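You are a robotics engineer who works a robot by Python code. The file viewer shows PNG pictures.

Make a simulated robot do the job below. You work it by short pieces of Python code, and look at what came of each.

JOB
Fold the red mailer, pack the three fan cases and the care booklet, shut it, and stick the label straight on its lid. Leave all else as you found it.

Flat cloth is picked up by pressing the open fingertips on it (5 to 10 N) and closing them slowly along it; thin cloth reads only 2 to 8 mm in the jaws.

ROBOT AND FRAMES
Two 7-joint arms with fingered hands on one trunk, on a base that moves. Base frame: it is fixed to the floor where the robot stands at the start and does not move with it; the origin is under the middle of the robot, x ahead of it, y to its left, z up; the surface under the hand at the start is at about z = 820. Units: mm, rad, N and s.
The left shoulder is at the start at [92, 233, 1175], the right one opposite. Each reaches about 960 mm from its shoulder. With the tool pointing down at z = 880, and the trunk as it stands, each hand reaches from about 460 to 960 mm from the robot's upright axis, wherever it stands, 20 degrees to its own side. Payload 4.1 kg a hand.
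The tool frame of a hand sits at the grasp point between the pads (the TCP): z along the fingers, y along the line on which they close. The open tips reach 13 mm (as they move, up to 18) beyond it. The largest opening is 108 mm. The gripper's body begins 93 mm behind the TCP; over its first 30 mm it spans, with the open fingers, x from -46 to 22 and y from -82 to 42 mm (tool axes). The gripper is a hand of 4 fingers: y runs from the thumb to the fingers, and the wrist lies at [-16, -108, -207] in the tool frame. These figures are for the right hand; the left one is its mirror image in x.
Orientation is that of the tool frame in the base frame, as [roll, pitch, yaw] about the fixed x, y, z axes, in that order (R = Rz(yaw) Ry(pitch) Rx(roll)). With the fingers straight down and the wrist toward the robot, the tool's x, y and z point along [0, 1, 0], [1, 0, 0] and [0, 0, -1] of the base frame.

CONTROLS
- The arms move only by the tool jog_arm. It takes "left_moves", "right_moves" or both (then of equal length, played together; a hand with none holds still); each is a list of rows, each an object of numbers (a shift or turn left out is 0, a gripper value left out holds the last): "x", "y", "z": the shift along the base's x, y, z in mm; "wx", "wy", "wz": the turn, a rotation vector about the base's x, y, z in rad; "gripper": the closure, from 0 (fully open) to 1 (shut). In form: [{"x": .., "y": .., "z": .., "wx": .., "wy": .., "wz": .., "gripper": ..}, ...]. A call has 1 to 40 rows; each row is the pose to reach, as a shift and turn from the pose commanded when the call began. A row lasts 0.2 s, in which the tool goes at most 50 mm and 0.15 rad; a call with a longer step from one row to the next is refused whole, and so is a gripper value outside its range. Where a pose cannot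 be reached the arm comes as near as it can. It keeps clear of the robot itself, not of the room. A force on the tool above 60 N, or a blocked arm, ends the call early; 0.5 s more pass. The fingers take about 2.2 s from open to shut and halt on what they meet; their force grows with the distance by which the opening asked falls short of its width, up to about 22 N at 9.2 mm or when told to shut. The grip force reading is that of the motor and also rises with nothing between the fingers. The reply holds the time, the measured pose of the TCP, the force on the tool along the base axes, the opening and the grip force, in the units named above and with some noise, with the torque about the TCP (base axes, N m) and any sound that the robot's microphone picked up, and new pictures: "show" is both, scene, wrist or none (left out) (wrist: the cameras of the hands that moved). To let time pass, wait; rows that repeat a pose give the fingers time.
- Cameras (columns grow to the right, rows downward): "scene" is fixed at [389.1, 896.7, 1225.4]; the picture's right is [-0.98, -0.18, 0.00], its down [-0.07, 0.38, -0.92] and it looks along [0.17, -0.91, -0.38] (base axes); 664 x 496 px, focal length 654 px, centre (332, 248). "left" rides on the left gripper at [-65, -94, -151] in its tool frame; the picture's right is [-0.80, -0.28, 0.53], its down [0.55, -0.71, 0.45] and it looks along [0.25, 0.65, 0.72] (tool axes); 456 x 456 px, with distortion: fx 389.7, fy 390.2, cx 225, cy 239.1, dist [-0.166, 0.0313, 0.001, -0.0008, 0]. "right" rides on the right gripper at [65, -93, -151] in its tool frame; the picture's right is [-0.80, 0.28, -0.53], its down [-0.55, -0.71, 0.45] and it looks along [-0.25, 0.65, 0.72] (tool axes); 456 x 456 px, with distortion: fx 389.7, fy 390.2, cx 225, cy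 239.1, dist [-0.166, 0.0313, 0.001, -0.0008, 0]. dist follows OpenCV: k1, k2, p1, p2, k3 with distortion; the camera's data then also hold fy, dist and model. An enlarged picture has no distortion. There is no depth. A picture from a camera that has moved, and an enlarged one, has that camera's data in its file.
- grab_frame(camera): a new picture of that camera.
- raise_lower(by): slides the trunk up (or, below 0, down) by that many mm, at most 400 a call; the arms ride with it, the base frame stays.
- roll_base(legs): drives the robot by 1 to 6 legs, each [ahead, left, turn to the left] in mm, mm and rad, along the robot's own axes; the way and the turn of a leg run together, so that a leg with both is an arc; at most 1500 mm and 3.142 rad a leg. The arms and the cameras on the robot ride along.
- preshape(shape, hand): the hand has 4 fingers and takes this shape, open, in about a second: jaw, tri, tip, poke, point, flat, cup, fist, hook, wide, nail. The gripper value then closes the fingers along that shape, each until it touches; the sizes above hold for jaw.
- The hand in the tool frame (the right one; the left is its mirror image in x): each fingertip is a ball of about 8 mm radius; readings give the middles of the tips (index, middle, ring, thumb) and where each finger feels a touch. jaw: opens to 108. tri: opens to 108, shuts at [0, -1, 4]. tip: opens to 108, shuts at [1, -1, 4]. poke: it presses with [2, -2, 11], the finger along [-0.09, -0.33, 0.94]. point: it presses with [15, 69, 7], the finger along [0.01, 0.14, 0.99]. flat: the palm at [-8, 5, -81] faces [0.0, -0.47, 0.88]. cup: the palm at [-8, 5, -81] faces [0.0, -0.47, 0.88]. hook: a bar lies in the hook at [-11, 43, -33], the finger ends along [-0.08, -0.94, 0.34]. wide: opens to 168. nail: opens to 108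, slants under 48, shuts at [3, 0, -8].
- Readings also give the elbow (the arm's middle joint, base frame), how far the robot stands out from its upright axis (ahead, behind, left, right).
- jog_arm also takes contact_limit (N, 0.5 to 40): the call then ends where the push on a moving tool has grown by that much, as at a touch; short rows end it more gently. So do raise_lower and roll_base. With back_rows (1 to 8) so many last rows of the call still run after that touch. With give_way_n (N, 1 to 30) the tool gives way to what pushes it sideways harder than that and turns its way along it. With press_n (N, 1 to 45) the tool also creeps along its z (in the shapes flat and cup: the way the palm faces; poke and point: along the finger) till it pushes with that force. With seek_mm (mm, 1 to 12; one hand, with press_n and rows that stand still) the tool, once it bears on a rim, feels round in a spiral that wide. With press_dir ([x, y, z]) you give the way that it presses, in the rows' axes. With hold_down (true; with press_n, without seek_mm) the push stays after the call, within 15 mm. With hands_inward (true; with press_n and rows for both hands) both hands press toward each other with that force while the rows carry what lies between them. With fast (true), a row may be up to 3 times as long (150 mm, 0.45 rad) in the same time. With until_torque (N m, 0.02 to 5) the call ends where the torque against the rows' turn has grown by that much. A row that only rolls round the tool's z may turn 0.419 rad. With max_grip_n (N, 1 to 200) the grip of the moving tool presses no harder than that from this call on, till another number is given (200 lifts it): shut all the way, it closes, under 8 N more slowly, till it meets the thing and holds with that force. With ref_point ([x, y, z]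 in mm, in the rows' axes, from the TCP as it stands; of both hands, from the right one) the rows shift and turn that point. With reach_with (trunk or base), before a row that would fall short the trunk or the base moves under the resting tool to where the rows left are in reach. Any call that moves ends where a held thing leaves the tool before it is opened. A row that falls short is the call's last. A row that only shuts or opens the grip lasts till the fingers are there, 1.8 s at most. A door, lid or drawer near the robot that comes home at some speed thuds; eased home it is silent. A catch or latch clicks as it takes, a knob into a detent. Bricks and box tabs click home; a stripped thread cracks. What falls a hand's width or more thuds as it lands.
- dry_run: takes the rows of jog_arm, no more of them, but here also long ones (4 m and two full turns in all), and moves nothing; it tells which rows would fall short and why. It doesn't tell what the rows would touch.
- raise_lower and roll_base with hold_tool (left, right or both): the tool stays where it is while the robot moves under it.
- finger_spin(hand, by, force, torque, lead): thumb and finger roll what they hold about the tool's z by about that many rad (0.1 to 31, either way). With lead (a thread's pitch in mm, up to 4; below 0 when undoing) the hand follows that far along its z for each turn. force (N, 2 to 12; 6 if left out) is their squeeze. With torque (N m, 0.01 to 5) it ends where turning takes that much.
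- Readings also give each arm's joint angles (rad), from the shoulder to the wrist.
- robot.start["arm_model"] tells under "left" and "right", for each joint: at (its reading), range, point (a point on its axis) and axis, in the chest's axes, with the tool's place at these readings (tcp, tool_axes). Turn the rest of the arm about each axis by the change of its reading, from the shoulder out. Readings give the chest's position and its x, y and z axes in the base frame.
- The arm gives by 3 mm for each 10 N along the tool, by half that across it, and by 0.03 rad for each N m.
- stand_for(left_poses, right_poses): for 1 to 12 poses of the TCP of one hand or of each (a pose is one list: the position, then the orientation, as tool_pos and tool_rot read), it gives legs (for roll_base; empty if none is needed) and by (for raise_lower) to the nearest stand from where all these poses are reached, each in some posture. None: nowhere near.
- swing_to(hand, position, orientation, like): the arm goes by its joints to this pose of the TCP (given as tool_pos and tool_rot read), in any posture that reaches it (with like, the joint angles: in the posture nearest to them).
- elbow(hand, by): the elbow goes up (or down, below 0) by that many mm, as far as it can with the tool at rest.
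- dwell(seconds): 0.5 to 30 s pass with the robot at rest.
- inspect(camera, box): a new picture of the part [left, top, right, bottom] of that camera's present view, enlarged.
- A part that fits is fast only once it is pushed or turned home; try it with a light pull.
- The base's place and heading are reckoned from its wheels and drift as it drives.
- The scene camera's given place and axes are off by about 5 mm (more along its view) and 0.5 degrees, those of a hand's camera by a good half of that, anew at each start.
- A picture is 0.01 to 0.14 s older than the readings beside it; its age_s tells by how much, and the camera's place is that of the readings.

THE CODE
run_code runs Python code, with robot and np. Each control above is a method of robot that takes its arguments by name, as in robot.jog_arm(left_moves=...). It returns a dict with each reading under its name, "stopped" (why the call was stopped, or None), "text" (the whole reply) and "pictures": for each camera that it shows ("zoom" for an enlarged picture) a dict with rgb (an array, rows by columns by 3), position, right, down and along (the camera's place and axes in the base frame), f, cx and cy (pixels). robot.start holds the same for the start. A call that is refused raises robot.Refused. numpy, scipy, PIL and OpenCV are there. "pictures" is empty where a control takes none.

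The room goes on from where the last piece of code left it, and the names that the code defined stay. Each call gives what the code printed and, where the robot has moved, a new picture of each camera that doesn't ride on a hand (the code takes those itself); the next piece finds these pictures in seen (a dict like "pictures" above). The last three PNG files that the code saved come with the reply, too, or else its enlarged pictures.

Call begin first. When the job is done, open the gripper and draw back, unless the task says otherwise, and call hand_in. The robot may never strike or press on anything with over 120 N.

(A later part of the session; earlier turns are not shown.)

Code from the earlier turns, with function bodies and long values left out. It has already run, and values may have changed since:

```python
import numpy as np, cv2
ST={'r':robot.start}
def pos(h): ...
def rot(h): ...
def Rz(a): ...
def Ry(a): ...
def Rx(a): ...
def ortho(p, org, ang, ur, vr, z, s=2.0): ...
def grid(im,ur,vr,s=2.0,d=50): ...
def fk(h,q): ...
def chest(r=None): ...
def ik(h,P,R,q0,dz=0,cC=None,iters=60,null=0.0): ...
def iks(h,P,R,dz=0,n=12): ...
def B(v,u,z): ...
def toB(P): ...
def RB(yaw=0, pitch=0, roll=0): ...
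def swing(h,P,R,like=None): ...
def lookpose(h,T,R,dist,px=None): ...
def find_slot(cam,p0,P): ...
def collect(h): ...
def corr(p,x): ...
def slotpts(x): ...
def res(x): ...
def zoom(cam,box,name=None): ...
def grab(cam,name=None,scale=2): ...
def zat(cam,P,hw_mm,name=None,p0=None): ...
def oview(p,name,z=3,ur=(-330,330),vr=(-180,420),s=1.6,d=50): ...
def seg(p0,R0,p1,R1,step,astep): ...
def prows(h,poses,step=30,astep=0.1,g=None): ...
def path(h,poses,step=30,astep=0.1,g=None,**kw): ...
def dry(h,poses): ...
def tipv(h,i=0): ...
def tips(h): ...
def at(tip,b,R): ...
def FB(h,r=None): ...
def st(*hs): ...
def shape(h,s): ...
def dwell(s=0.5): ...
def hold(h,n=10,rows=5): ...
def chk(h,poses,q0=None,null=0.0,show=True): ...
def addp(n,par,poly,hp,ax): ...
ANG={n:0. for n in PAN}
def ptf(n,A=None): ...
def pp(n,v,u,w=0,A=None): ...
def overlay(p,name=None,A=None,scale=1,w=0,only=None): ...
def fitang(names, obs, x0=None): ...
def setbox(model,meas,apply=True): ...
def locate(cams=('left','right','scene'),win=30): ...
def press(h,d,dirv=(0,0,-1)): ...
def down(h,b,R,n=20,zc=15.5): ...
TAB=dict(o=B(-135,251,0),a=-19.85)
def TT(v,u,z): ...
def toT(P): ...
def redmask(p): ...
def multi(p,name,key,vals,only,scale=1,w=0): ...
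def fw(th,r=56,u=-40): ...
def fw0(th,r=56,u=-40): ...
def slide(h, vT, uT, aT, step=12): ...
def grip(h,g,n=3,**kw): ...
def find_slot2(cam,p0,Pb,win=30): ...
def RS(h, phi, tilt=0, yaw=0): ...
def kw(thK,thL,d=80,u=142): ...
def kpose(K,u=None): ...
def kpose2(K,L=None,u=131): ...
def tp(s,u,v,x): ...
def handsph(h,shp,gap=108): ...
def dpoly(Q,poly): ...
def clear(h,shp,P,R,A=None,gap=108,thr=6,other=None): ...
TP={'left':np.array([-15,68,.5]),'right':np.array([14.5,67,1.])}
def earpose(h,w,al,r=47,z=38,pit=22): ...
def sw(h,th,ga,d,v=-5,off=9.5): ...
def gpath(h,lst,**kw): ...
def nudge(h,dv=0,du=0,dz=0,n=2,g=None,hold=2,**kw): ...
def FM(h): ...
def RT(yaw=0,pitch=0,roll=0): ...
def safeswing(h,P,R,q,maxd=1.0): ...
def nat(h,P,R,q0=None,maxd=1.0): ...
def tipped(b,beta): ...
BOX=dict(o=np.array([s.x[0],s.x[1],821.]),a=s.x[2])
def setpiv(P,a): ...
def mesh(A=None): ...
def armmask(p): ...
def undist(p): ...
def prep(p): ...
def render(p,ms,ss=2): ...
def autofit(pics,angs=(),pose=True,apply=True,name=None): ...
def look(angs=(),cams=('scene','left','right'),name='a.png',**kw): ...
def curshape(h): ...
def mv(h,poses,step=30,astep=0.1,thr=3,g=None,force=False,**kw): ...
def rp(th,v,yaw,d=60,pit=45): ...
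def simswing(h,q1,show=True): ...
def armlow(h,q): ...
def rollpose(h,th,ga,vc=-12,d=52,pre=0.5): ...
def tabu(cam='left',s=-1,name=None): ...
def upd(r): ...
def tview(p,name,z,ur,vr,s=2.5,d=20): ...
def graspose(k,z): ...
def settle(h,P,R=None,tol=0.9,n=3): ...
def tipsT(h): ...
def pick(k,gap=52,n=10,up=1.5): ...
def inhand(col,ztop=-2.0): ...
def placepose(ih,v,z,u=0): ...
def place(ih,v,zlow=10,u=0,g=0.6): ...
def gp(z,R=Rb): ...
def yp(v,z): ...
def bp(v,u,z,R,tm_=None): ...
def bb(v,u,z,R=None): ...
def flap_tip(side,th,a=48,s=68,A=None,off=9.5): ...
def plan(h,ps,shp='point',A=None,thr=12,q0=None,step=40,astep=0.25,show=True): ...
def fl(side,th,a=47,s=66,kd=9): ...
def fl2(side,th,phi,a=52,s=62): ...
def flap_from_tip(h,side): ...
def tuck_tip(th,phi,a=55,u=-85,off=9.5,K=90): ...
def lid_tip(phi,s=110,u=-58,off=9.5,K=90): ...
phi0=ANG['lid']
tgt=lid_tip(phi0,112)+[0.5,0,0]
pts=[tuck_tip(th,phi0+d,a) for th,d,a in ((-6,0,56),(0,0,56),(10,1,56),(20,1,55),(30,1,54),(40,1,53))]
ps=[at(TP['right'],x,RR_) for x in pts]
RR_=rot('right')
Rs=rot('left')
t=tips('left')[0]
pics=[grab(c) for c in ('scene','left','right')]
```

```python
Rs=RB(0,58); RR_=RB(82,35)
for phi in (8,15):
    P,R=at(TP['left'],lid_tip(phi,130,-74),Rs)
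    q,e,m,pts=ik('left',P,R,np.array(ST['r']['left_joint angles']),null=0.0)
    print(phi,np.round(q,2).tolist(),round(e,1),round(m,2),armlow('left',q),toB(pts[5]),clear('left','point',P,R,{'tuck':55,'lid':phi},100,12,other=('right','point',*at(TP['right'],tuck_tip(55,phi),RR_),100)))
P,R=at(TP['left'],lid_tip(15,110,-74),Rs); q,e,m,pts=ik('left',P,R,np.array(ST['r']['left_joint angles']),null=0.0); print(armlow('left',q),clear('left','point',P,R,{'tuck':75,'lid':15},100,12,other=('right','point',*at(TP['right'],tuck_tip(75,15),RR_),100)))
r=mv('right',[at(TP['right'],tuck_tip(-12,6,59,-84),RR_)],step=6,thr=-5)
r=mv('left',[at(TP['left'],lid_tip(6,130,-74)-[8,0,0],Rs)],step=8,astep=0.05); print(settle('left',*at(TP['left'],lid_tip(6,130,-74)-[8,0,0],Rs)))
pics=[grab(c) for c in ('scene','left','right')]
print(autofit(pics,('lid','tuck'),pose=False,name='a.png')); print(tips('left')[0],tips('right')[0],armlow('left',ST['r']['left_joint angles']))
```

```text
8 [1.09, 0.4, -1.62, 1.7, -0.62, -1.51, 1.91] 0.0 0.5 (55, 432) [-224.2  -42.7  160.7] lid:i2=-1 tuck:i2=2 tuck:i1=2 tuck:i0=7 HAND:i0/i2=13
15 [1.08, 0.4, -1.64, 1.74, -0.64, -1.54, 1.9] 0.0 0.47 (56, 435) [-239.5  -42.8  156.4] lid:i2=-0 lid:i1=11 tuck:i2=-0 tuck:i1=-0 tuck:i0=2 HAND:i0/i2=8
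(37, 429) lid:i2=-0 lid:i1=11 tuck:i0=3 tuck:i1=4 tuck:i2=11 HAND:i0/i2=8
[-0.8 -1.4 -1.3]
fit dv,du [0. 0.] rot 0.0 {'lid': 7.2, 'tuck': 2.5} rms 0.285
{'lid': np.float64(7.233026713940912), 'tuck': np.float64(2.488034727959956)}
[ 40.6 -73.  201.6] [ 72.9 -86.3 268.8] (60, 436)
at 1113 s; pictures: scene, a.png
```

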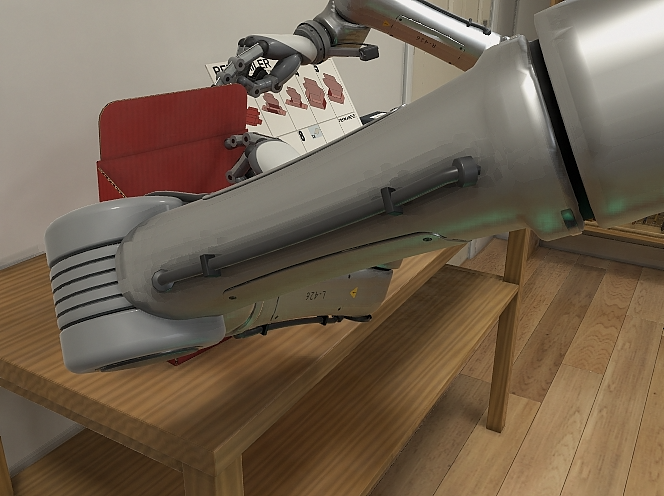

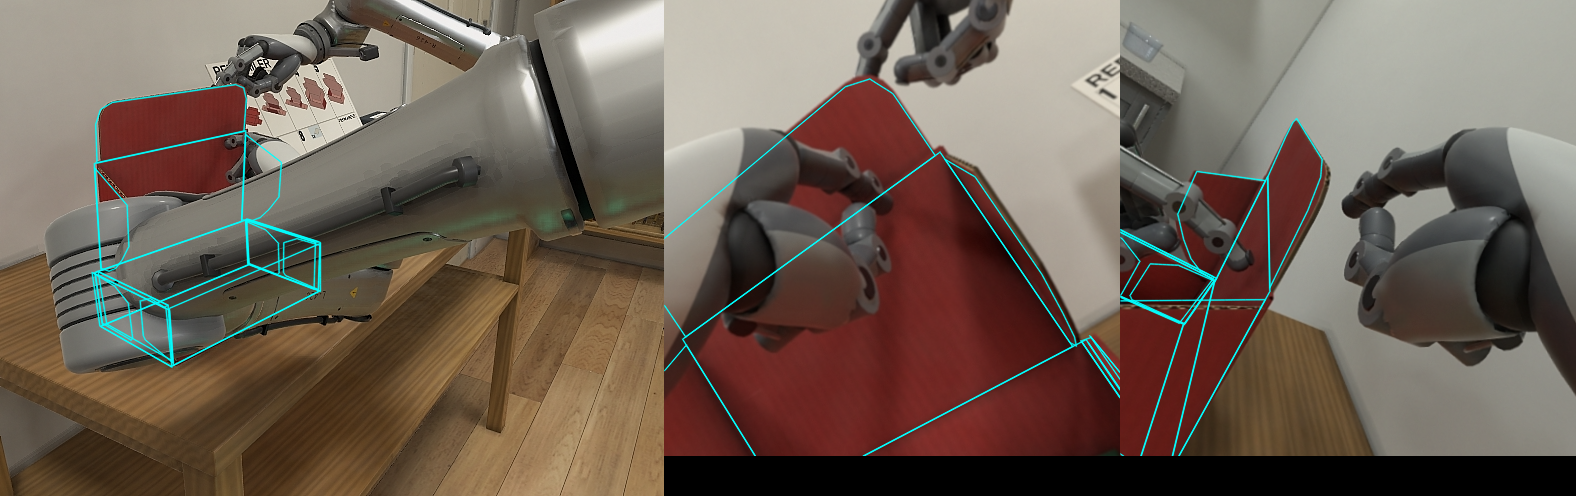

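```python
PH=17
r=path('left',[at(TP['left'],lid_tip(PH,131,-74),Rs)],step=6); print(settle('left',*at(TP['left'],lid_tip(PH,131,-74),Rs)),tips('left')[0])
pts=[tuck_tip(th,ph,a,-84) for th,ph,a in ((0,7,60),(3,PH,59),(12,PH+1,57),(22,PH+1,55),(32,PH+1,54),(40,PH+1,53))]
print([x.round(0).tolist() for x in pts])
ps=[at(TP['right'],x,RR_) for x in pts]
r=path('right',ps+[ps[-1]]*2,step=5); st(); print(tips('right')[0],FM('left'),FM('right'))
ANG.update(tuck=36,lid=PH+1)
pics=[grab(c) for c in ('scene','left','right')]
print(autofit(pics,('lid','tuck'),pose=True));print(autofit(pics,('lid','tuck'),pose=True,name='a.png')); print(tips('left')[0],tips('right')[0],toT(BOX['o']),BOX['a']-TAB['a'])
```

```text
[-0.5 -0.2 -0.8] [ 24.5 -74.2 195.4]
[[57.0, -84.0, 274.0], [20.0, -84.0, 267.0], [8.0, -84.0, 261.0], [1.0, -84.0, 256.0], [-7.0, -84.0, 249.0], [-11.0, -84.0, 243.0]]
left tcpB [-12.1 -58.4 136.6] F_B [-4.9 -0.6 -3.4] gap 103.8 gf 0.0 elbB [-282.8  287.   212.2] q [1.07, 0.41, -1.64, 1.76, -0.66, -1.56, 1.89]
right tcpB [  -2.3 -140.1  206.6] F_B [3.7 0.7 5.1] gap 0.2 gf 0.0 elbB [-286.2 -556.8  246.4] q [0.67, 1.02, -0.43, 1.9, 1.95, -0.83, -0.65]
  t 1120.0  [] ['left_touch: [[-9.8, 69.5, 5.1], -, -, -]', 'right_touch: [[19.4, 66.3, 2.9], -, -, -]']
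[-10.2 -82.3 245.6] [-4.4 -1.  -3.7] [3.3 1.4 3.8]
fit dv,du [23.1 -1.4] rot -3.36 {'lid': 25.2, 'tuck': 23.6} rms 0.303
{'lid': np.float64(25.204129514437035), 'tuck': np.float64(23.611244232808644)}
fit dv,du [ 0.7 -0. ] rot 0.1 {'lid': 25.7, 'tuck': 22.3} rms 0.297
{'lid': np.float64(25.676291938147568), 'tuck': np.float64(22.279101640760395)}
[  2.5 -70.9 191.1] [-29.3 -82.6 245.6] [ 209.1 -229.9    0. ] -12.56036396746363
at 1120 s; pictures: scene, a.png
```

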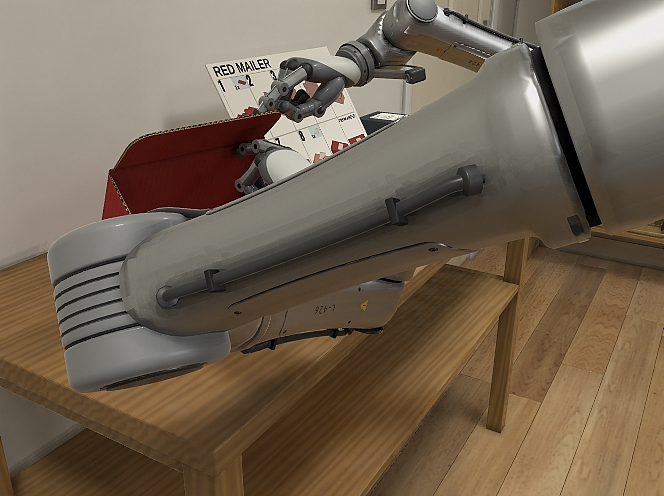

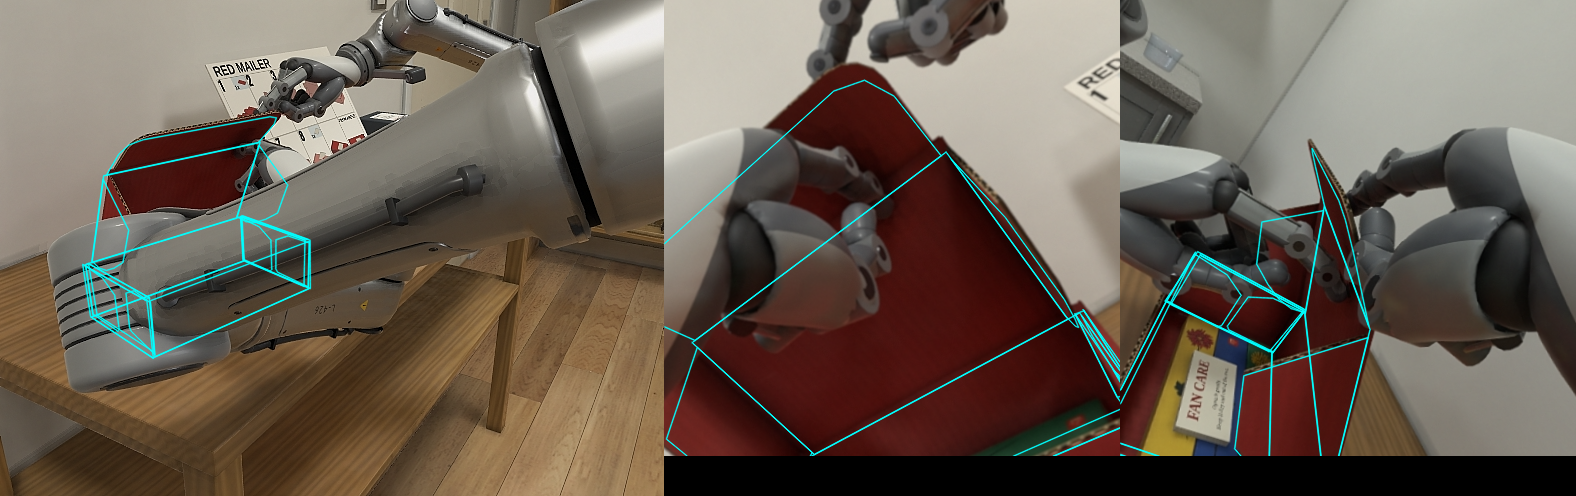

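```python
RR_=rot('right'); Rs=rot('left')
t=tips('right')[0]; r=path('right',[at(TP['right'],t+[15,0,15],RR_),at(TP['right'],t+[45,0,30],RR_),at(TP['right'],t+[70,0,55],RR_)],step=6)
t=tips('left')[0]; print(t)
psL=[at(TP['left'],(-50,-60,192),Rs),at(TP['left'],(-90,-20,205),RB(-10,35)),(B(-120,120,190),RB(-40,10)),(B(-60,250,175),RB(-60,5))]
q=plan('left',psL,A={'lid':14,'tuck':5})
```

```text
[  4.5 -71.5 194.4]
  [-59.0, -52.0, 135.0] [1.04, 0.43, -1.66, 1.83, -0.68, -1.6, 1.87] e 0.0 m 0.41 low (68, 453) 
  [-86.0, -47.0, 132.0] [1.02, 0.45, -1.68, 1.9, -0.72, -1.65, 1.85] e 0.0 m 0.35 low (84, 470) 
  [-105.0, -30.0, 143.0] [1.03, 0.56, -1.65, 2.08, -0.59, -1.58, 1.79] e 0.1 m 0.42 low (122, 515) 
  [-124.0, -13.0, 153.0] [1.06, 0.67, -1.62, 2.23, -0.43, -1.51, 1.74] e 0.1 m 0.28 low (159, 559) 
  [-143.0, 4.0, 164.0] [1.1, 0.79, -1.59, 2.36, -0.25, -1.41, 1.7] e 0.1 m 0.15 low (195, 601) 
  [-137.0, 33.0, 170.0] [1.17, 0.96, -1.57, 2.38, -0.08, -1.14, 1.63] e 0.1 m 0.14 low (209, 643) 
  [-131.0, 62.0, 177.0] [1.27, 1.1, -1.58, 2.35, 0.13, -0.86, 1.51] e 0.3 m 0.17 low (228, 683) 
  [-126.0, 91.0, 183.0] [1.42, 1.2, -1.68, 2.29, 0.39, -0.59, 1.31] e 0.0 m 0.22 low (253, 720) 
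  [-120.0, 120.0, 190.0] [1.68, 1.23, -1.91, 2.21, 0.77, -0.35, 1.0] e 0.0 m 0.3 low (286, 749) 
  [-105.0, 153.0, 186.0] [1.88, 1.19, -2.18, 2.12, 1.04, -0.12, 0.73] e 0.0 m 0.39 low (297, 772) 
  [-90.0, 185.0, 182.0] [2.09, 1.03, -2.57, 1.96, 0.93, 0.25, 0.85] e 2.6 m 0.0 low (303, 807) 
  [-75.0, 218.0, 179.0] [2.01, 1.04, -2.57, 1.74, 0.5, 0.45, 1.17] e 0.4 m 0.0 low (313, 833) 
  [-60.0, 250.0, 175.0] [1.95, 1.01, -2.57, 1.55, 0.37, 0.64, 1.22] e 0.4 m 0.0 low (327, 858) 
every row is in reach
at 1124 s; pictures: scene
```

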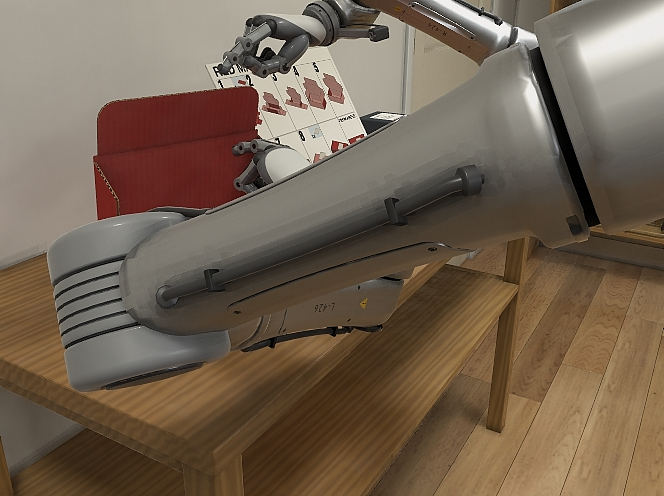

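```python
psL=[at(TP['left'],(-50,-60,192),Rs),at(TP['left'],(-70,-30,200),RB(0,35)),(B(-115,-10,170),RB(0,10))]
q=plan('left',psL,A={'lid':14,'tuck':5},show=False); print(np.round(q,2))
ANG.update(lid=14,tuck=5)
r=mv('left',psL,step=20,astep=0.08); st('left')
r=shape('left','jaw'); r=grip('left',0.6,2)
r=path('right',[(pos('right')+Rz(BOX['a'])@[-40,-110,0],rot('right'))],step=25)
pics=[grab(c) for c in ('scene','left','right')]
print(autofit(pics,('lid','tuck'),pose=True));print(autofit(pics,('lid','tuck','F','K'),pose=True,name='a.png')); print(toT(BOX['o']),BOX['a']-TAB['a'])
p=grab('left','l.png')
```

```text
every row is in reach
[ 1.2  0.6 -1.2  2.2  0.5 -1.7  1.5]
left tcpB [-114.6  -11.9  170.8] F_B [-0.3  0.5  0.3] gap 103.8 gf 0.0 elbB [-322.9  332.2  293.1] q [1.18, 0.62, -1.26, 2.26, 0.48, -1.66, 1.54]
  t 1127.1  [] []
fit dv,du [-6.7 -2.6] rot -5.5 {'lid': 10.7, 'tuck': 3.7} rms 0.23
{'lid': np.float64(10.695989204654392), 'tuck': np.float64(3.7465852161747577)}
fit dv,du [ 0.3 -0. ] rot 0.06 {'lid': 7.9, 'tuck': 6.0, 'F': 86.3, 'K': 91.7} rms 0.223
{'lid': np.float64(7.921877470130176), 'tuck': np.float64(5.983447449348767), 'F': np.float64(86.25792135872582), 'K': np.float64(91.70043160438111)}
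[ 202.3 -231.1    0. ] -18.006307966890496
at 1131 s; pictures: scene, a.png, l.png
```

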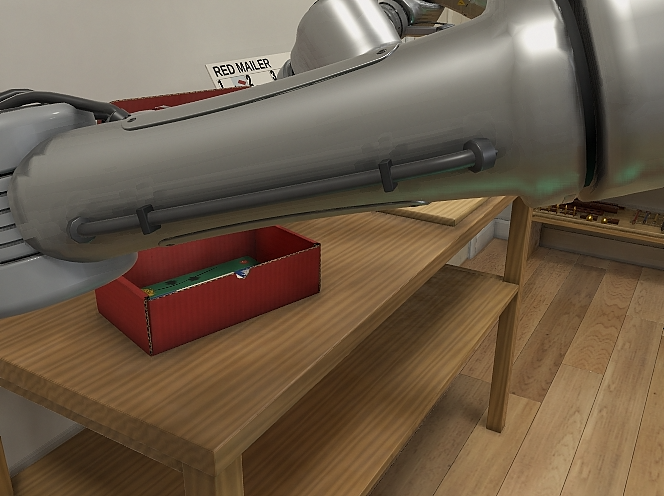

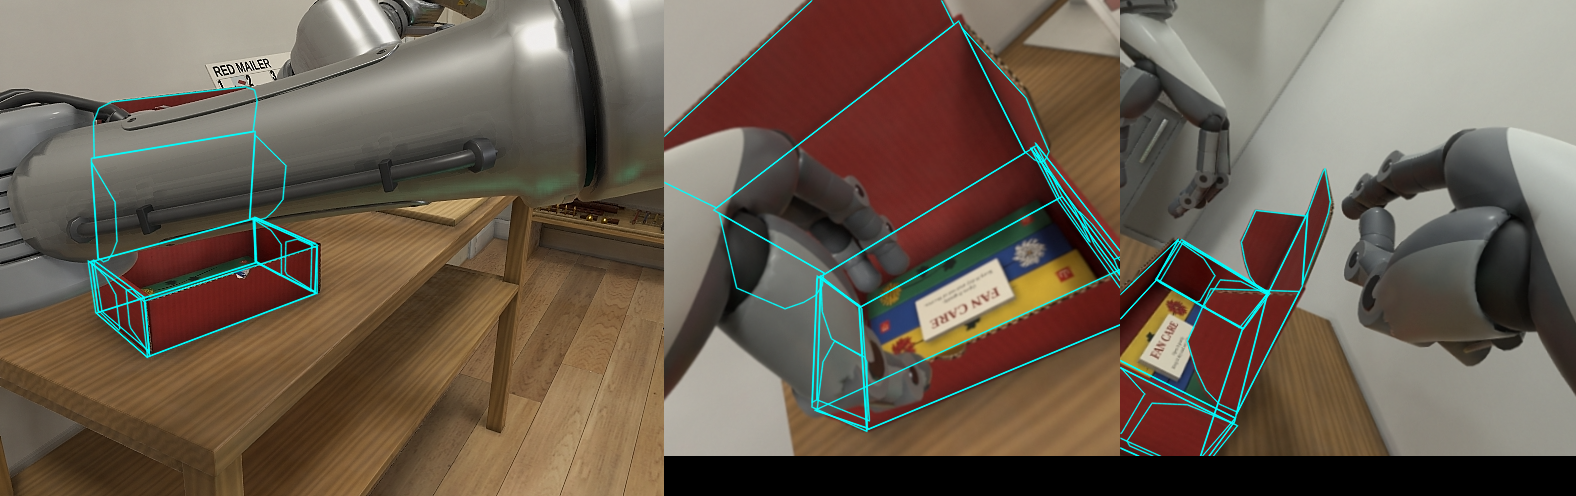

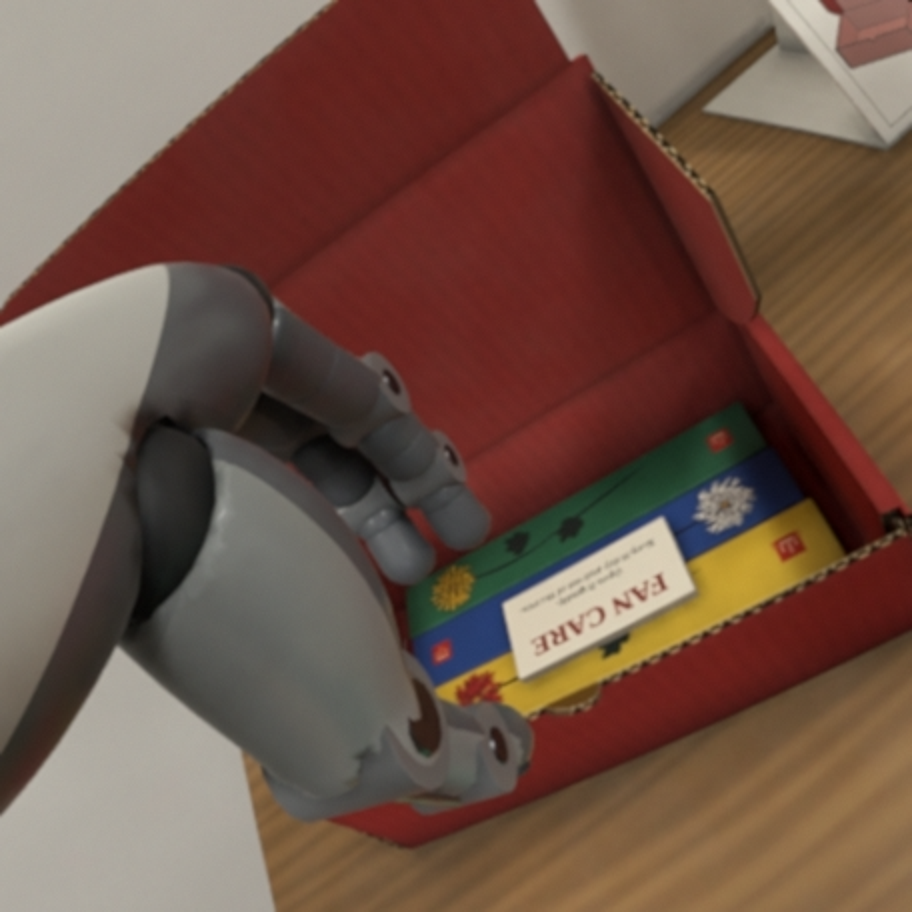

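```python
RPn=RB(0,5)
ps=[(B(-80,-38,120),RPn),(B(-77,-38,100),RPn)]
r=mv('left',ps,step=20); print(settle('left',*ps[-1]))
pics=[grab(c) for c in ('scene','left','right')]
print(autofit(pics,('F',),pose=True)); RPn=RB(0,5)
r=path('left',[(B(-73,-38,62),RPn)],step=6,contact_limit=2.5); print(r['stopped']); print(settle('left',B(-73,-38,62),RPn))
r=grip('left',1.0,4,max_grip_n=16); st('left')
slide('left',142,-232,-1.0,step=7); st('left')
pics=[grab(c) for c in ('scene','left','right')]
print(autofit(pics,('lid',),pose=True));print(autofit(pics,('lid','F'),pose=True,name='a.png')); print(toT(BOX['o']),BOX['a']-TAB['a'])
```

```text
[-0.2 -0.8  0.7]
fit dv,du [-0.  0.] rot 0.15 {'F': 86.6} rms 0.317
{'F': np.float64(86.6015238374815)}
None
[ 0.6 -0.5  0.1]
left tcpB [-73.6 -38.   61.7] F_B [ 0.4 -1.1 -0.9] gap 2.2 gf 16.3 elbB [-354.9  286.5  241.7] q [1.08, 0.54, -1.36, 2.0, 0.4, -1.4, 1.43]
  t 1141.5  [] ['left_touch: [[-8.9, -1.8, 4.5], [10.2, -1.2, 1.0], [27.0, -2.6, 1.2], [-1.1, -4.6, 1.2]]']
[0.05, -0.26, -0.1] None
left tcpB [-72.  -40.8  61.7] F_B [-0.2 -0.2  0.3] gap 2.0 gf 16.3 elbB [-194.9  313.1  209.4] q [1.05, 0.36, -1.37, 2.04, 0.34, -1.79, 1.71]
  t 1144.2  [] ['left_touch: [[-8.2, -1.6, 4.2], [10.3, -2.5, 2.7], [27.6, -2.2, 0.3], [-0.5, -4.7, 2.7]]']
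fit dv,du [ 2.  -4.3] rot -0.2 {'lid': 8.0} rms 0.249
{'lid': np.float64(7.953793273655801)}
fit dv,du [ 0.1 -0.3] rot -0.04 {'lid': 8.0, 'F': 81.1} rms 0.246
{'lid': np.float64(7.979990258234446), 'F': np.float64(81.07681544255774)}
[ 144.  -236.7    0. ] -1.2451842963189854
at 1144 s; pictures: scene, a.png
```

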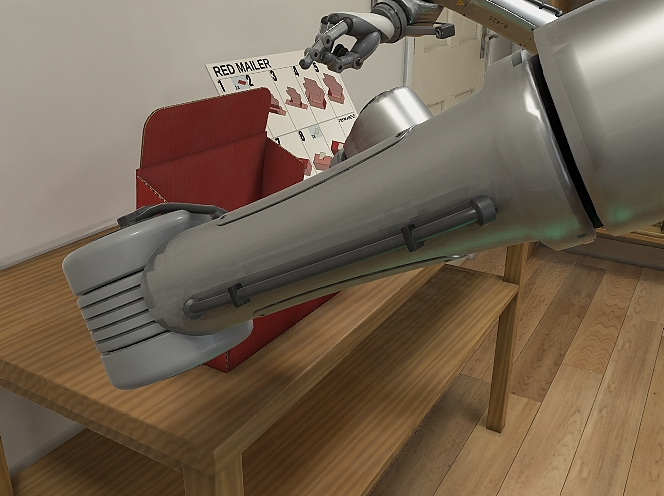

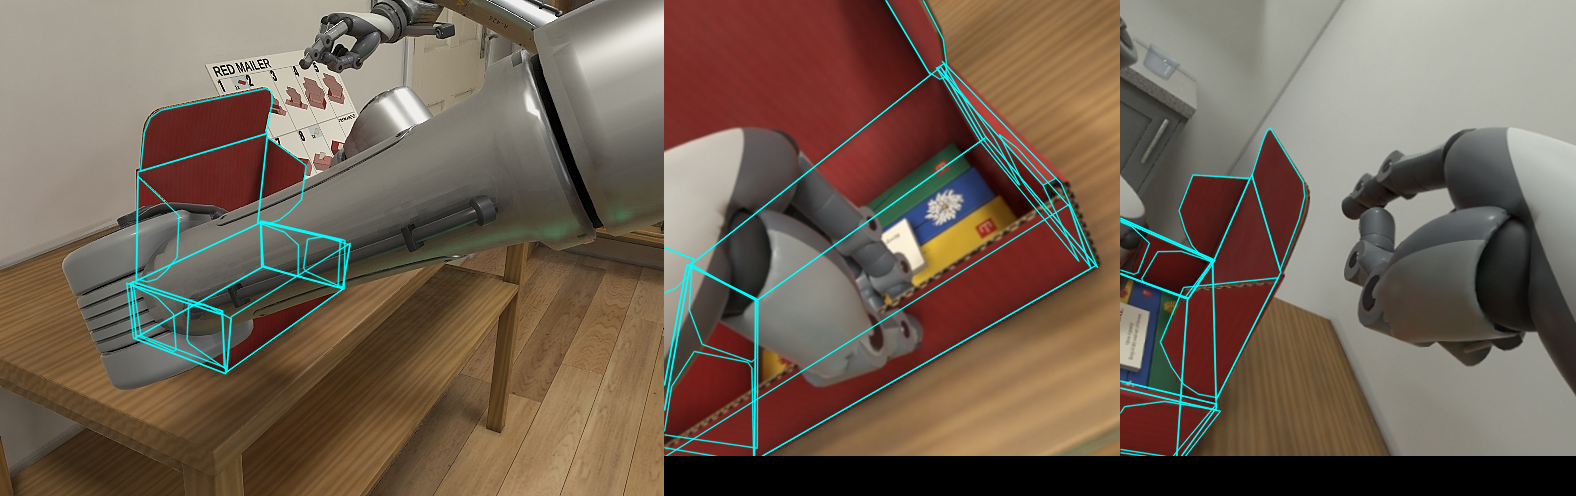

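```python
ANG.update(F=87,K=90,lid=9.7,tuck=6)
for phi in (20,25,30,35):
    A={'lid':phi,'tuck':10}
    print(phi,[clear('left','jaw',P,rot('left'),A,g_,8).replace('F:','f') for P,g_ in ((pos('left'),2),(B(-80,-40,64),28),(B(-80,-40,92),28))])
RR_=RB(82,35)
for phi in (10,30,50,70,88):
    A={'lid':phi,'tuck':10}; P,R=at(TP['right'],tuck_tip(10,phi,45),RR_)
    print(phi,tuck_tip(10,phi,45).round(0),clear('right','point',P,R,A,100,8)); q=chk('right',[(P,R)]); print(armlow('right',q))
```

```text
20 ['ft2=-1 fr2=0 fi2=1', 'fr2=7 fi2=8 fm2=8', '']
25 ['ft2=-1 fr2=0 fi2=1', 'fr2=7 fi2=8 fm2=8', '']
30 ['ft2=-1 fr2=0 fi2=1', 'fr2=7 fi2=8 fm2=8', '']
35 ['ft2=-1 fr2=0 fi2=1', 'fr2=7 fi2=8 fm2=8', '']
10 [ 41. -85. 258.] tuck:i2=-0 tuck:i1=1
  [0.79, 0.92, -0.39, 1.62, 2.11, -1.12, -0.89] err 0.0 m 0.76 elb [-278.5 -466.9  251.5] wr [  35.2 -349.2  325.9]
(195, 167)
30 [-19. -85. 236.] tuck:i2=-0 tuck:i1=6
  [0.63, 1.0, -0.36, 1.85, 2.11, -1.02, -0.84] err 0.0 m 0.66 elb [-326.7 -499.2  237.2] wr [ -25.4 -349.2  304.4]
(186, 158)
50 [-69. -85. 195.] tuck:i2=-0
  [0.47, 1.04, -0.35, 2.0, 2.09, -0.93, -0.87] err 0.0 m 0.52 elb [-371.  -517.6  220.8] wr [ -75.  -349.2  263.5]
(161, 134)
70 [-102.  -85.  140.] tuck:i2=-0
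  [0.35, 1.03, -0.36, 2.04, 2.06, -0.89, -0.96] err 0.0 m 0.47 elb [-404.9 -520.7  197.7] wr [-107.6 -349.3  208.2]
(106, 95)
88 [-113.  -85.   83.] tuck:i2=-0
  [0.28, 0.97, -0.4, 1.99, 2.03, -0.89, -1.07] err 0.2 m 0.52 elb [-421.8 -510.5  171. ] wr [-119.2 -349.3  151.4]
(46, 54)
at 1144 s; pictures: none, as the robot has not moved
```

```python
def RPush(phi):
    k=np.clip((phi-35)/45,0,1); return RB(85-55*k,18+4*k)
q=None
for phi,a in ((10,52),(35,48),(50,44),(65,40),(80,37),(89,35)):
    A={'lid':phi,'tuck':10}; P,R=at(TP['right'],tuck_tip(10,phi,a,-45),RPush(phi))
    print(phi,tuck_tip(10,phi,a,-45).round(0),clear('right','point',P,R,A,100,8,other=('left','jaw',pos('left'),rot('left'),2) if phi<=35 else None)); q=chk('right',[(P,R)],q); print(armlow('right',q))
ps=[at(TP['right'],(70,-120,300),RPush(0)),at(TP['right'],(65,-45,290),RPush(0)),at(TP['right'],tuck_tip(-8,9.7,52,-45),RPush(0))]
plan('right',ps); print(tips('right')[0])
```

```text
10 [ 39. -45. 264.] tuck:i2=-0 tuck:i1=3 tuck:t2=7
  [1.04, 0.94, -0.61, 1.65, 1.96, -1.2, -0.68] err 0.0 m 0.81 elb [-235.6 -448.3  318.1] wr [  49.4 -277.8  406.3]
(259, 231)
35 [-35. -45. 230.] tuck:i2=-1
  [0.88, 1.06, -0.6, 1.96, 1.92, -1.06, -0.58] err 0.3 m 0.56 elb [-284.2 -491.8  300.7] wr [ -24.7 -277.9  371.8]
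(251, 223)
50 [-68. -45. 195.] tuck:i2=-1 tuck:t2=7 tuck:t1=7
  [0.69, 1.23, -0.72, 2.33, 1.38, -0.7, 0.01] err 0.0 m 0.19 elb [-350.2 -537.   301.2] wr [-132.6 -272.4  331.4]
(264, 241)
65 [-91. -45. 153.] tuck:i2=-1 tuck:m1=6
  [0.39, 1.09, -0.72, 2.51, 0.58, -0.84, 0.59] err 0.0 m 0.0 elb [-400.3 -527.   212.3] wr [-225.2 -243.   284.6]
(239, 232)
80 [-102.  -45.  109.] tuck:i2=-1
  [0.2, 0.81, -0.82, 2.51, 0.01, -1.14, 0.8] err 21.6 m 0.0 elb [-447.7 -466.1  108. ] wr [-289.  -192.7  227.5]
(214, 240)
89 [-103.  -45.   81.] tuck:i2=-1
  [0.14, 0.8, -0.84, 2.48, -0.04, -1.07, 0.79] err 0.0 m 0.03 elb [-466.7 -463.    99.4] wr [-296.1 -192.1  207. ]
(201, 246)
  [52.0, -212.0, 269.0] [0.88, 1.06, -0.38, 1.58, 2.1, -1.25, -0.81] e 0.1 m 0.76 low (259, 229) 
  [79.0, -185.0, 279.0] [1.08, 0.96, -0.51, 1.42, 2.03, -1.41, -0.82] e 0.2 m 0.6 low (276, 249) 
  [77.0, -148.0, 274.0] [1.09, 0.92, -0.54, 1.48, 1.99, -1.35, -0.75] e 0.0 m 0.66 low (269, 243) 
  [74.0, -110.0, 269.0] [1.1, 0.88, -0.57, 1.53, 1.95, -1.29, -0.69] e 0.0 m 0.72 low (261, 236) 
  [65.0, -110.0, 243.0] [1.05, 0.89, -0.58, 1.58, 1.93, -1.25, -0.7] e 0.0 m 0.75 low (249, 225) tuck:i2=12
every row is in reach
[  26.4 -182.2  298.2]
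at 1144 s; pictures: scene
```

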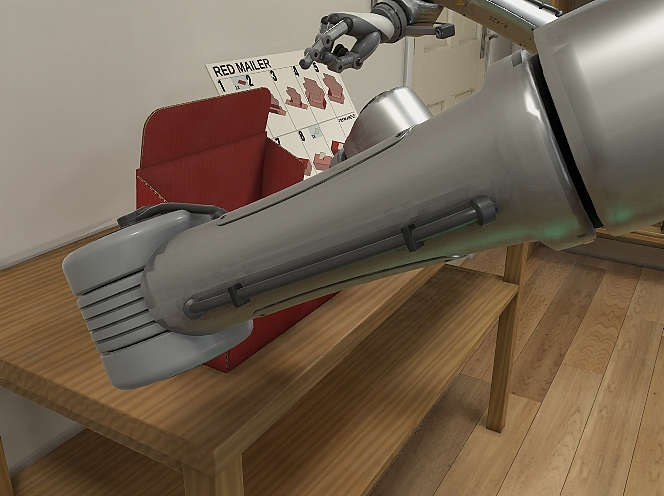

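```python
RQ=RB(85,18)
r=nudge('left',dz=-2.5,n=2,hold=2); print(FM('left'))
r=mv('right',ps,step=20); print(settle('right',*ps[-1]))
pts=[tuck_tip(th,ph,a,-45) for th,ph,a in ((6,9.7,52),(9,16,51),(10,23,50),(10,29,49),(10,35,48))]
ps=[at(TP['right'],x,RQ) for x in pts]
r=path('right',ps+[ps[-1]]*2,step=5,contact_limit=5); st(); print(tips('right')[0],FM('left'),FM('right'))
ANG.update(lid=35,tuck=10)
pics=[grab(c) for c in ('scene','left','right')]
print(autofit(pics,('lid','tuck'),pose=False,name='a.png')); p=grab('left','l.png')
```

```text
[ 2.  -1.3  3.9]
[-0.2 -0.6 -1. ]
left tcpB [-73.7 -35.8  60. ] F_B [ 0.4 -0.4  3.7] gap 2.9 gf 15.3 elbB [-196.4  316.2  208.5] q [1.05, 0.36, -1.37, 2.04, 0.34, -1.79, 1.71]
right tcpB [ -26.2 -110.6  207.9] F_B [ 1.  -0.6  1.8] gap 0.0 gf 0.1 elbB [-288.1 -490.8  285.2] q [0.84, 1.03, -0.54, 1.97, 1.88, -1.1, -0.55]
  t 1155.8  [] ['left_touch: [[-8.0, -2.9, 2.5], [10.1, -3.3, 2.0], [28.1, -2.9, -0.4], [-0.4, -6.1, 1.9]]', 'right_touch: [[19.2, 66.8, 4.0], -, -, -]']
[-35.3 -45.3 228.5] [ 0.6 -0.   4.1] [ 0.6 -0.2  1.3]
fit dv,du [0. 0.] rot 0.0 {'lid': 36.7, 'tuck': -0.6} rms 0.383
{'lid': np.float64(36.727793804339086), 'tuck': np.float64(-0.5716721722534217)}
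at 1156 s; pictures: scene, a.png, l.png
```

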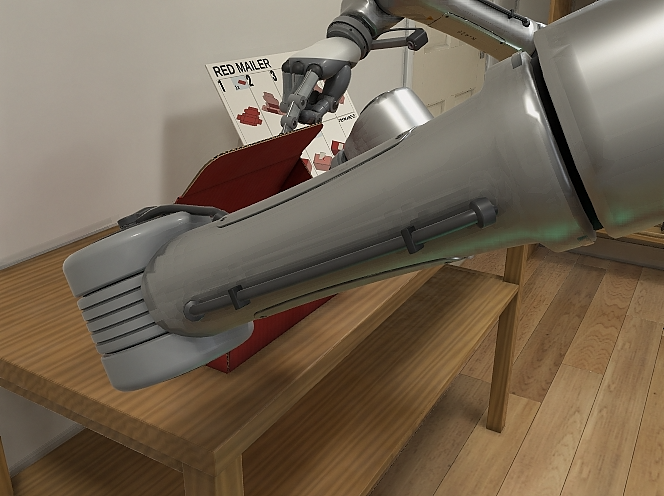

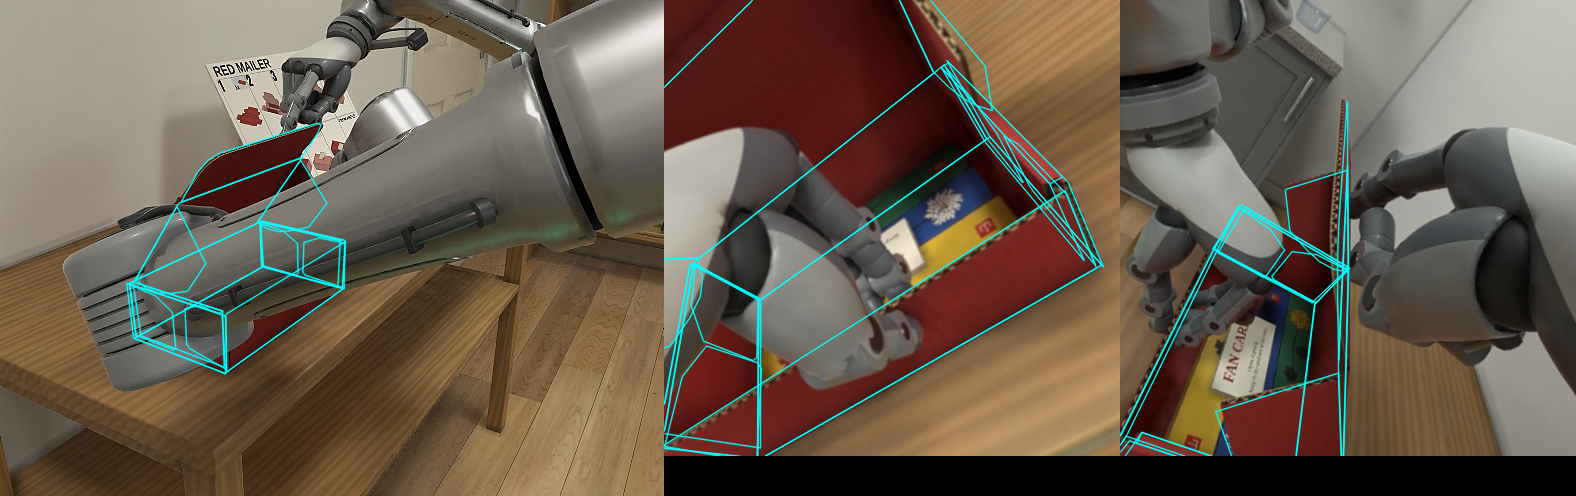

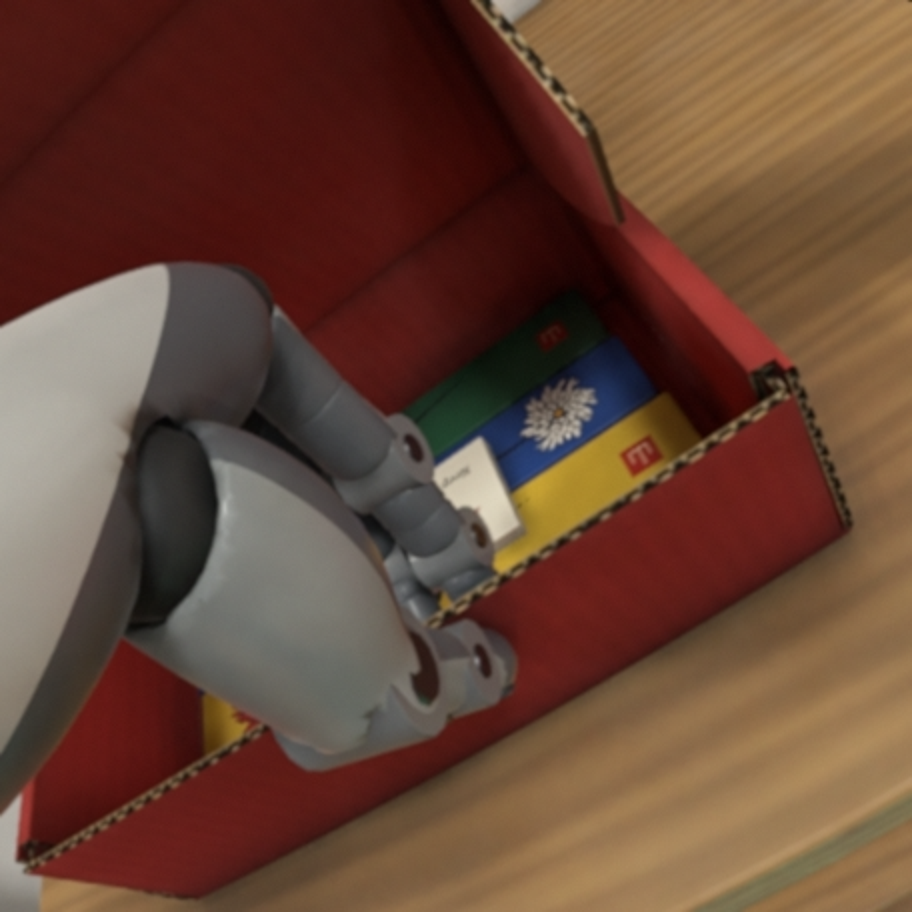

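```python
r=nudge('left',dz=2.0,n=2,hold=1); r=grip('left',0.72,3)
ps=[(B(-79,-36,70),RPn),(B(-82,-36,95),RPn),(B(-135,-20,110),RPn),(B(-140,90,140),RB(-35,5)),(B(-70,240,160),RB(-65,5))]
q=plan('left',ps,shp='jaw',thr=8)
```

```text
[-77.0, -36.0, 66.0] [1.06, 0.41, -1.38, 2.07, 0.35, -1.67, 1.61] e 0.0 m 0.34 low (159, 466) 
  [-79.0, -36.0, 70.0] [1.08, 0.46, -1.39, 2.1, 0.37, -1.55, 1.51] e 0.0 m 0.41 low (168, 482) F:i2=7
  [-82.0, -36.0, 95.0] [1.11, 0.47, -1.35, 2.14, 0.42, -1.6, 1.51] e 0.0 m 0.37 low (183, 494) HAND:m0/i2=24
  [-109.0, -28.0, 102.0] [1.1, 0.48, -1.36, 2.23, 0.41, -1.67, 1.55] e 0.0 m 0.28 low (186, 509) 
  [-135.0, -20.0, 110.0] [1.09, 0.48, -1.37, 2.32, 0.4, -1.74, 1.58] e 0.0 m 0.19 low (188, 525) 
  [-137.0, 17.0, 120.0] [1.07, 0.63, -1.34, 2.41, 0.43, -1.63, 1.48] e 0.1 m 0.1 low (216, 571) 
  [-138.0, 53.0, 130.0] [1.05, 0.78, -1.3, 2.49, 0.48, -1.48, 1.36] e 0.1 m 0.03 low (243, 616) 
  [-140.0, 90.0, 140.0] [1.03, 0.94, -1.26, 2.51, 0.55, -1.32, 1.22] e 16.8 m 0.0 low (265, 659) 
  [-126.0, 120.0, 144.0] [1.02, 1.07, -1.23, 2.51, 0.65, -1.12, 1.05] e 0.1 m 0.0 low (270, 694) 
  [-112.0, 150.0, 148.0] [1.03, 1.19, -1.21, 2.47, 0.8, -0.93, 0.85] e 0.1 m 0.05 low (272, 724) 
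  [-98.0, 180.0, 152.0] [1.08, 1.29, -1.23, 2.41, 0.99, -0.77, 0.61] e 0.3 m 0.11 low (281, 753) 
  [-84.0, 210.0, 156.0] [1.15, 1.36, -1.28, 2.33, 1.27, -0.65, 0.3] e 0.0 m 0.18 low (296, 781) 
  [-70.0, 240.0, 160.0] [1.22, 1.4, -1.31, 2.24, 1.61, -0.63, -0.09] e 0.0 m 0.28 low (319, 808) 
every row is in reach
at 1159 s; pictures: scene
```

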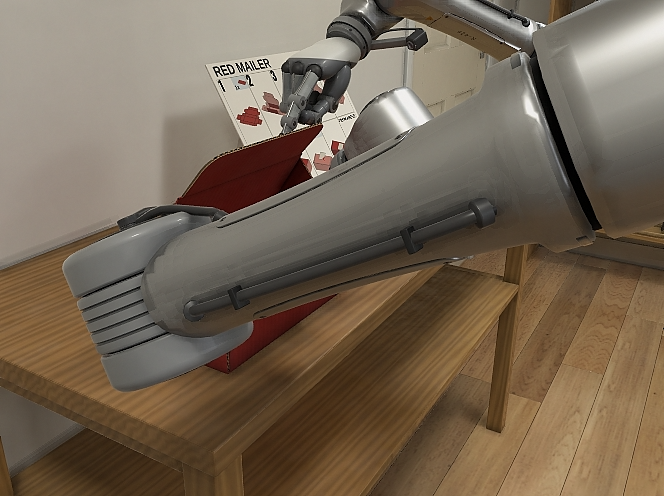

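```python
ps=[(B(-79,-36,70),RPn),(B(-82,-36,96),RPn),(B(-118,-20,108),RB(0,0)),(B(-120,90,125),RB(-40,-3)),(B(-110,190,150),RB(-60,0)),(B(-50,250,165),RB(-65,5))]
r=mv('left',ps,step=15,astep=0.08); st()
r=upd(robot.elbow(hand='left',by=150)); st('left')
pics=[grab(c) for c in ('scene','left','right')]
print(autofit(pics,('lid','tuck'),pose=True,name='a.png')); print(toT(BOX['o']),BOX['a']-TAB['a']); p=grab('left','l.png')
```

```text
Traceback (most recent call last):
  File "code173", line 3, in <module>
    r=mv('left',ps,step=15,astep=0.08); st()
  File "code77", line 12, in mv
    if (bad and not force) or 'every row is in reach' not in t: raise RuntimeError(f'{bad[:6]} {t}')
                                                                ^^^^^^^^^^^^^^^^^^^^^^^^^^^^^^^^^^^^
RuntimeError: [([-82.0, -36.0, 96.0], 'HAND:m0/i2=23')] every row is in reach
left fingertips at the last pose, as now bent (base frame): [[677.0, 399.0, 984.0], [695.0, 400.0, 984.0], [713.0, 400.0, 988.0], [683.0, 446.0, 981.0]]
at 1159 s; pictures: scene
```

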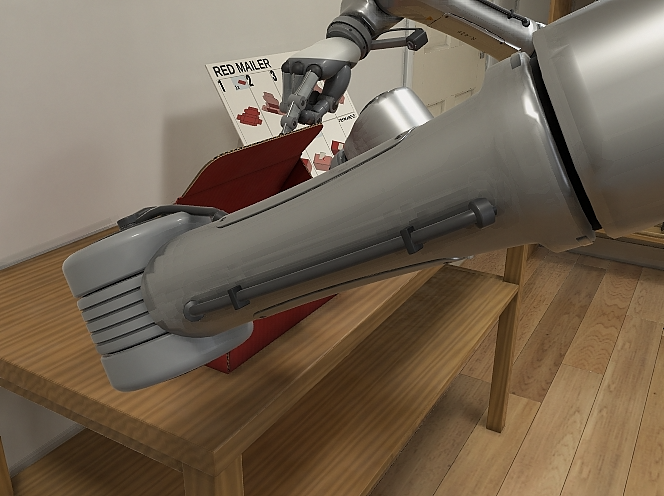

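```python
r=mv('left',ps,step=15,astep=0.08,force=True); st()
r=upd(robot.elbow(hand='left',by=150)); st('left')
pics=[grab(c) for c in ('scene','left','right')]
print(autofit(pics,('lid','tuck'),pose=True,name='a.png')); print(toT(BOX['o']),BOX['a']-TAB['a']); p=grab('left','l.png')
```

```text
left tcpB [-49.6 248.7 165.1] F_B [0.4 0.1 0.1] gap 30.9 gf 0.1 elbB [-346.5  600.9  400. ] q [1.07, 1.36, -1.08, 2.17, 1.65, -0.75, -0.16]
right tcpB [ -26.  -107.8  208.2] F_B [0.6 1.  0.4] gap 0.0 gf 0.1 elbB [-288.1 -490.8  285.2] q [0.83, 1.03, -0.54, 1.97, 1.88, -1.1, -0.55]
  t 1166.3  [] ['right_touch: [[20.1, 66.4, 4.2], -, -, -]']
left tcpB [-49.5 249.5 165.7] F_B [ 0.   0.4 -0.2] gap 30.9 gf 0.0 elbB [-321.4  551.   549.2] q [1.87, 1.33, -2.07, 2.15, 2.04, -0.31, -0.4]
  t 1168.1  [] ['right_touch: [[20.5, 65.9, 3.7], -, -, -]']
fit dv,du [-0.2 -2.2] rot 0.56 {'lid': 35.5, 'tuck': 7.6} rms 0.224
{'lid': np.float64(35.48915952506271), 'tuck': np.float64(7.611328058475134)}
[ 143.7 -238.9    0. ] -0.6842078712372093
at 1168 s; pictures: scene, a.png, l.png
```

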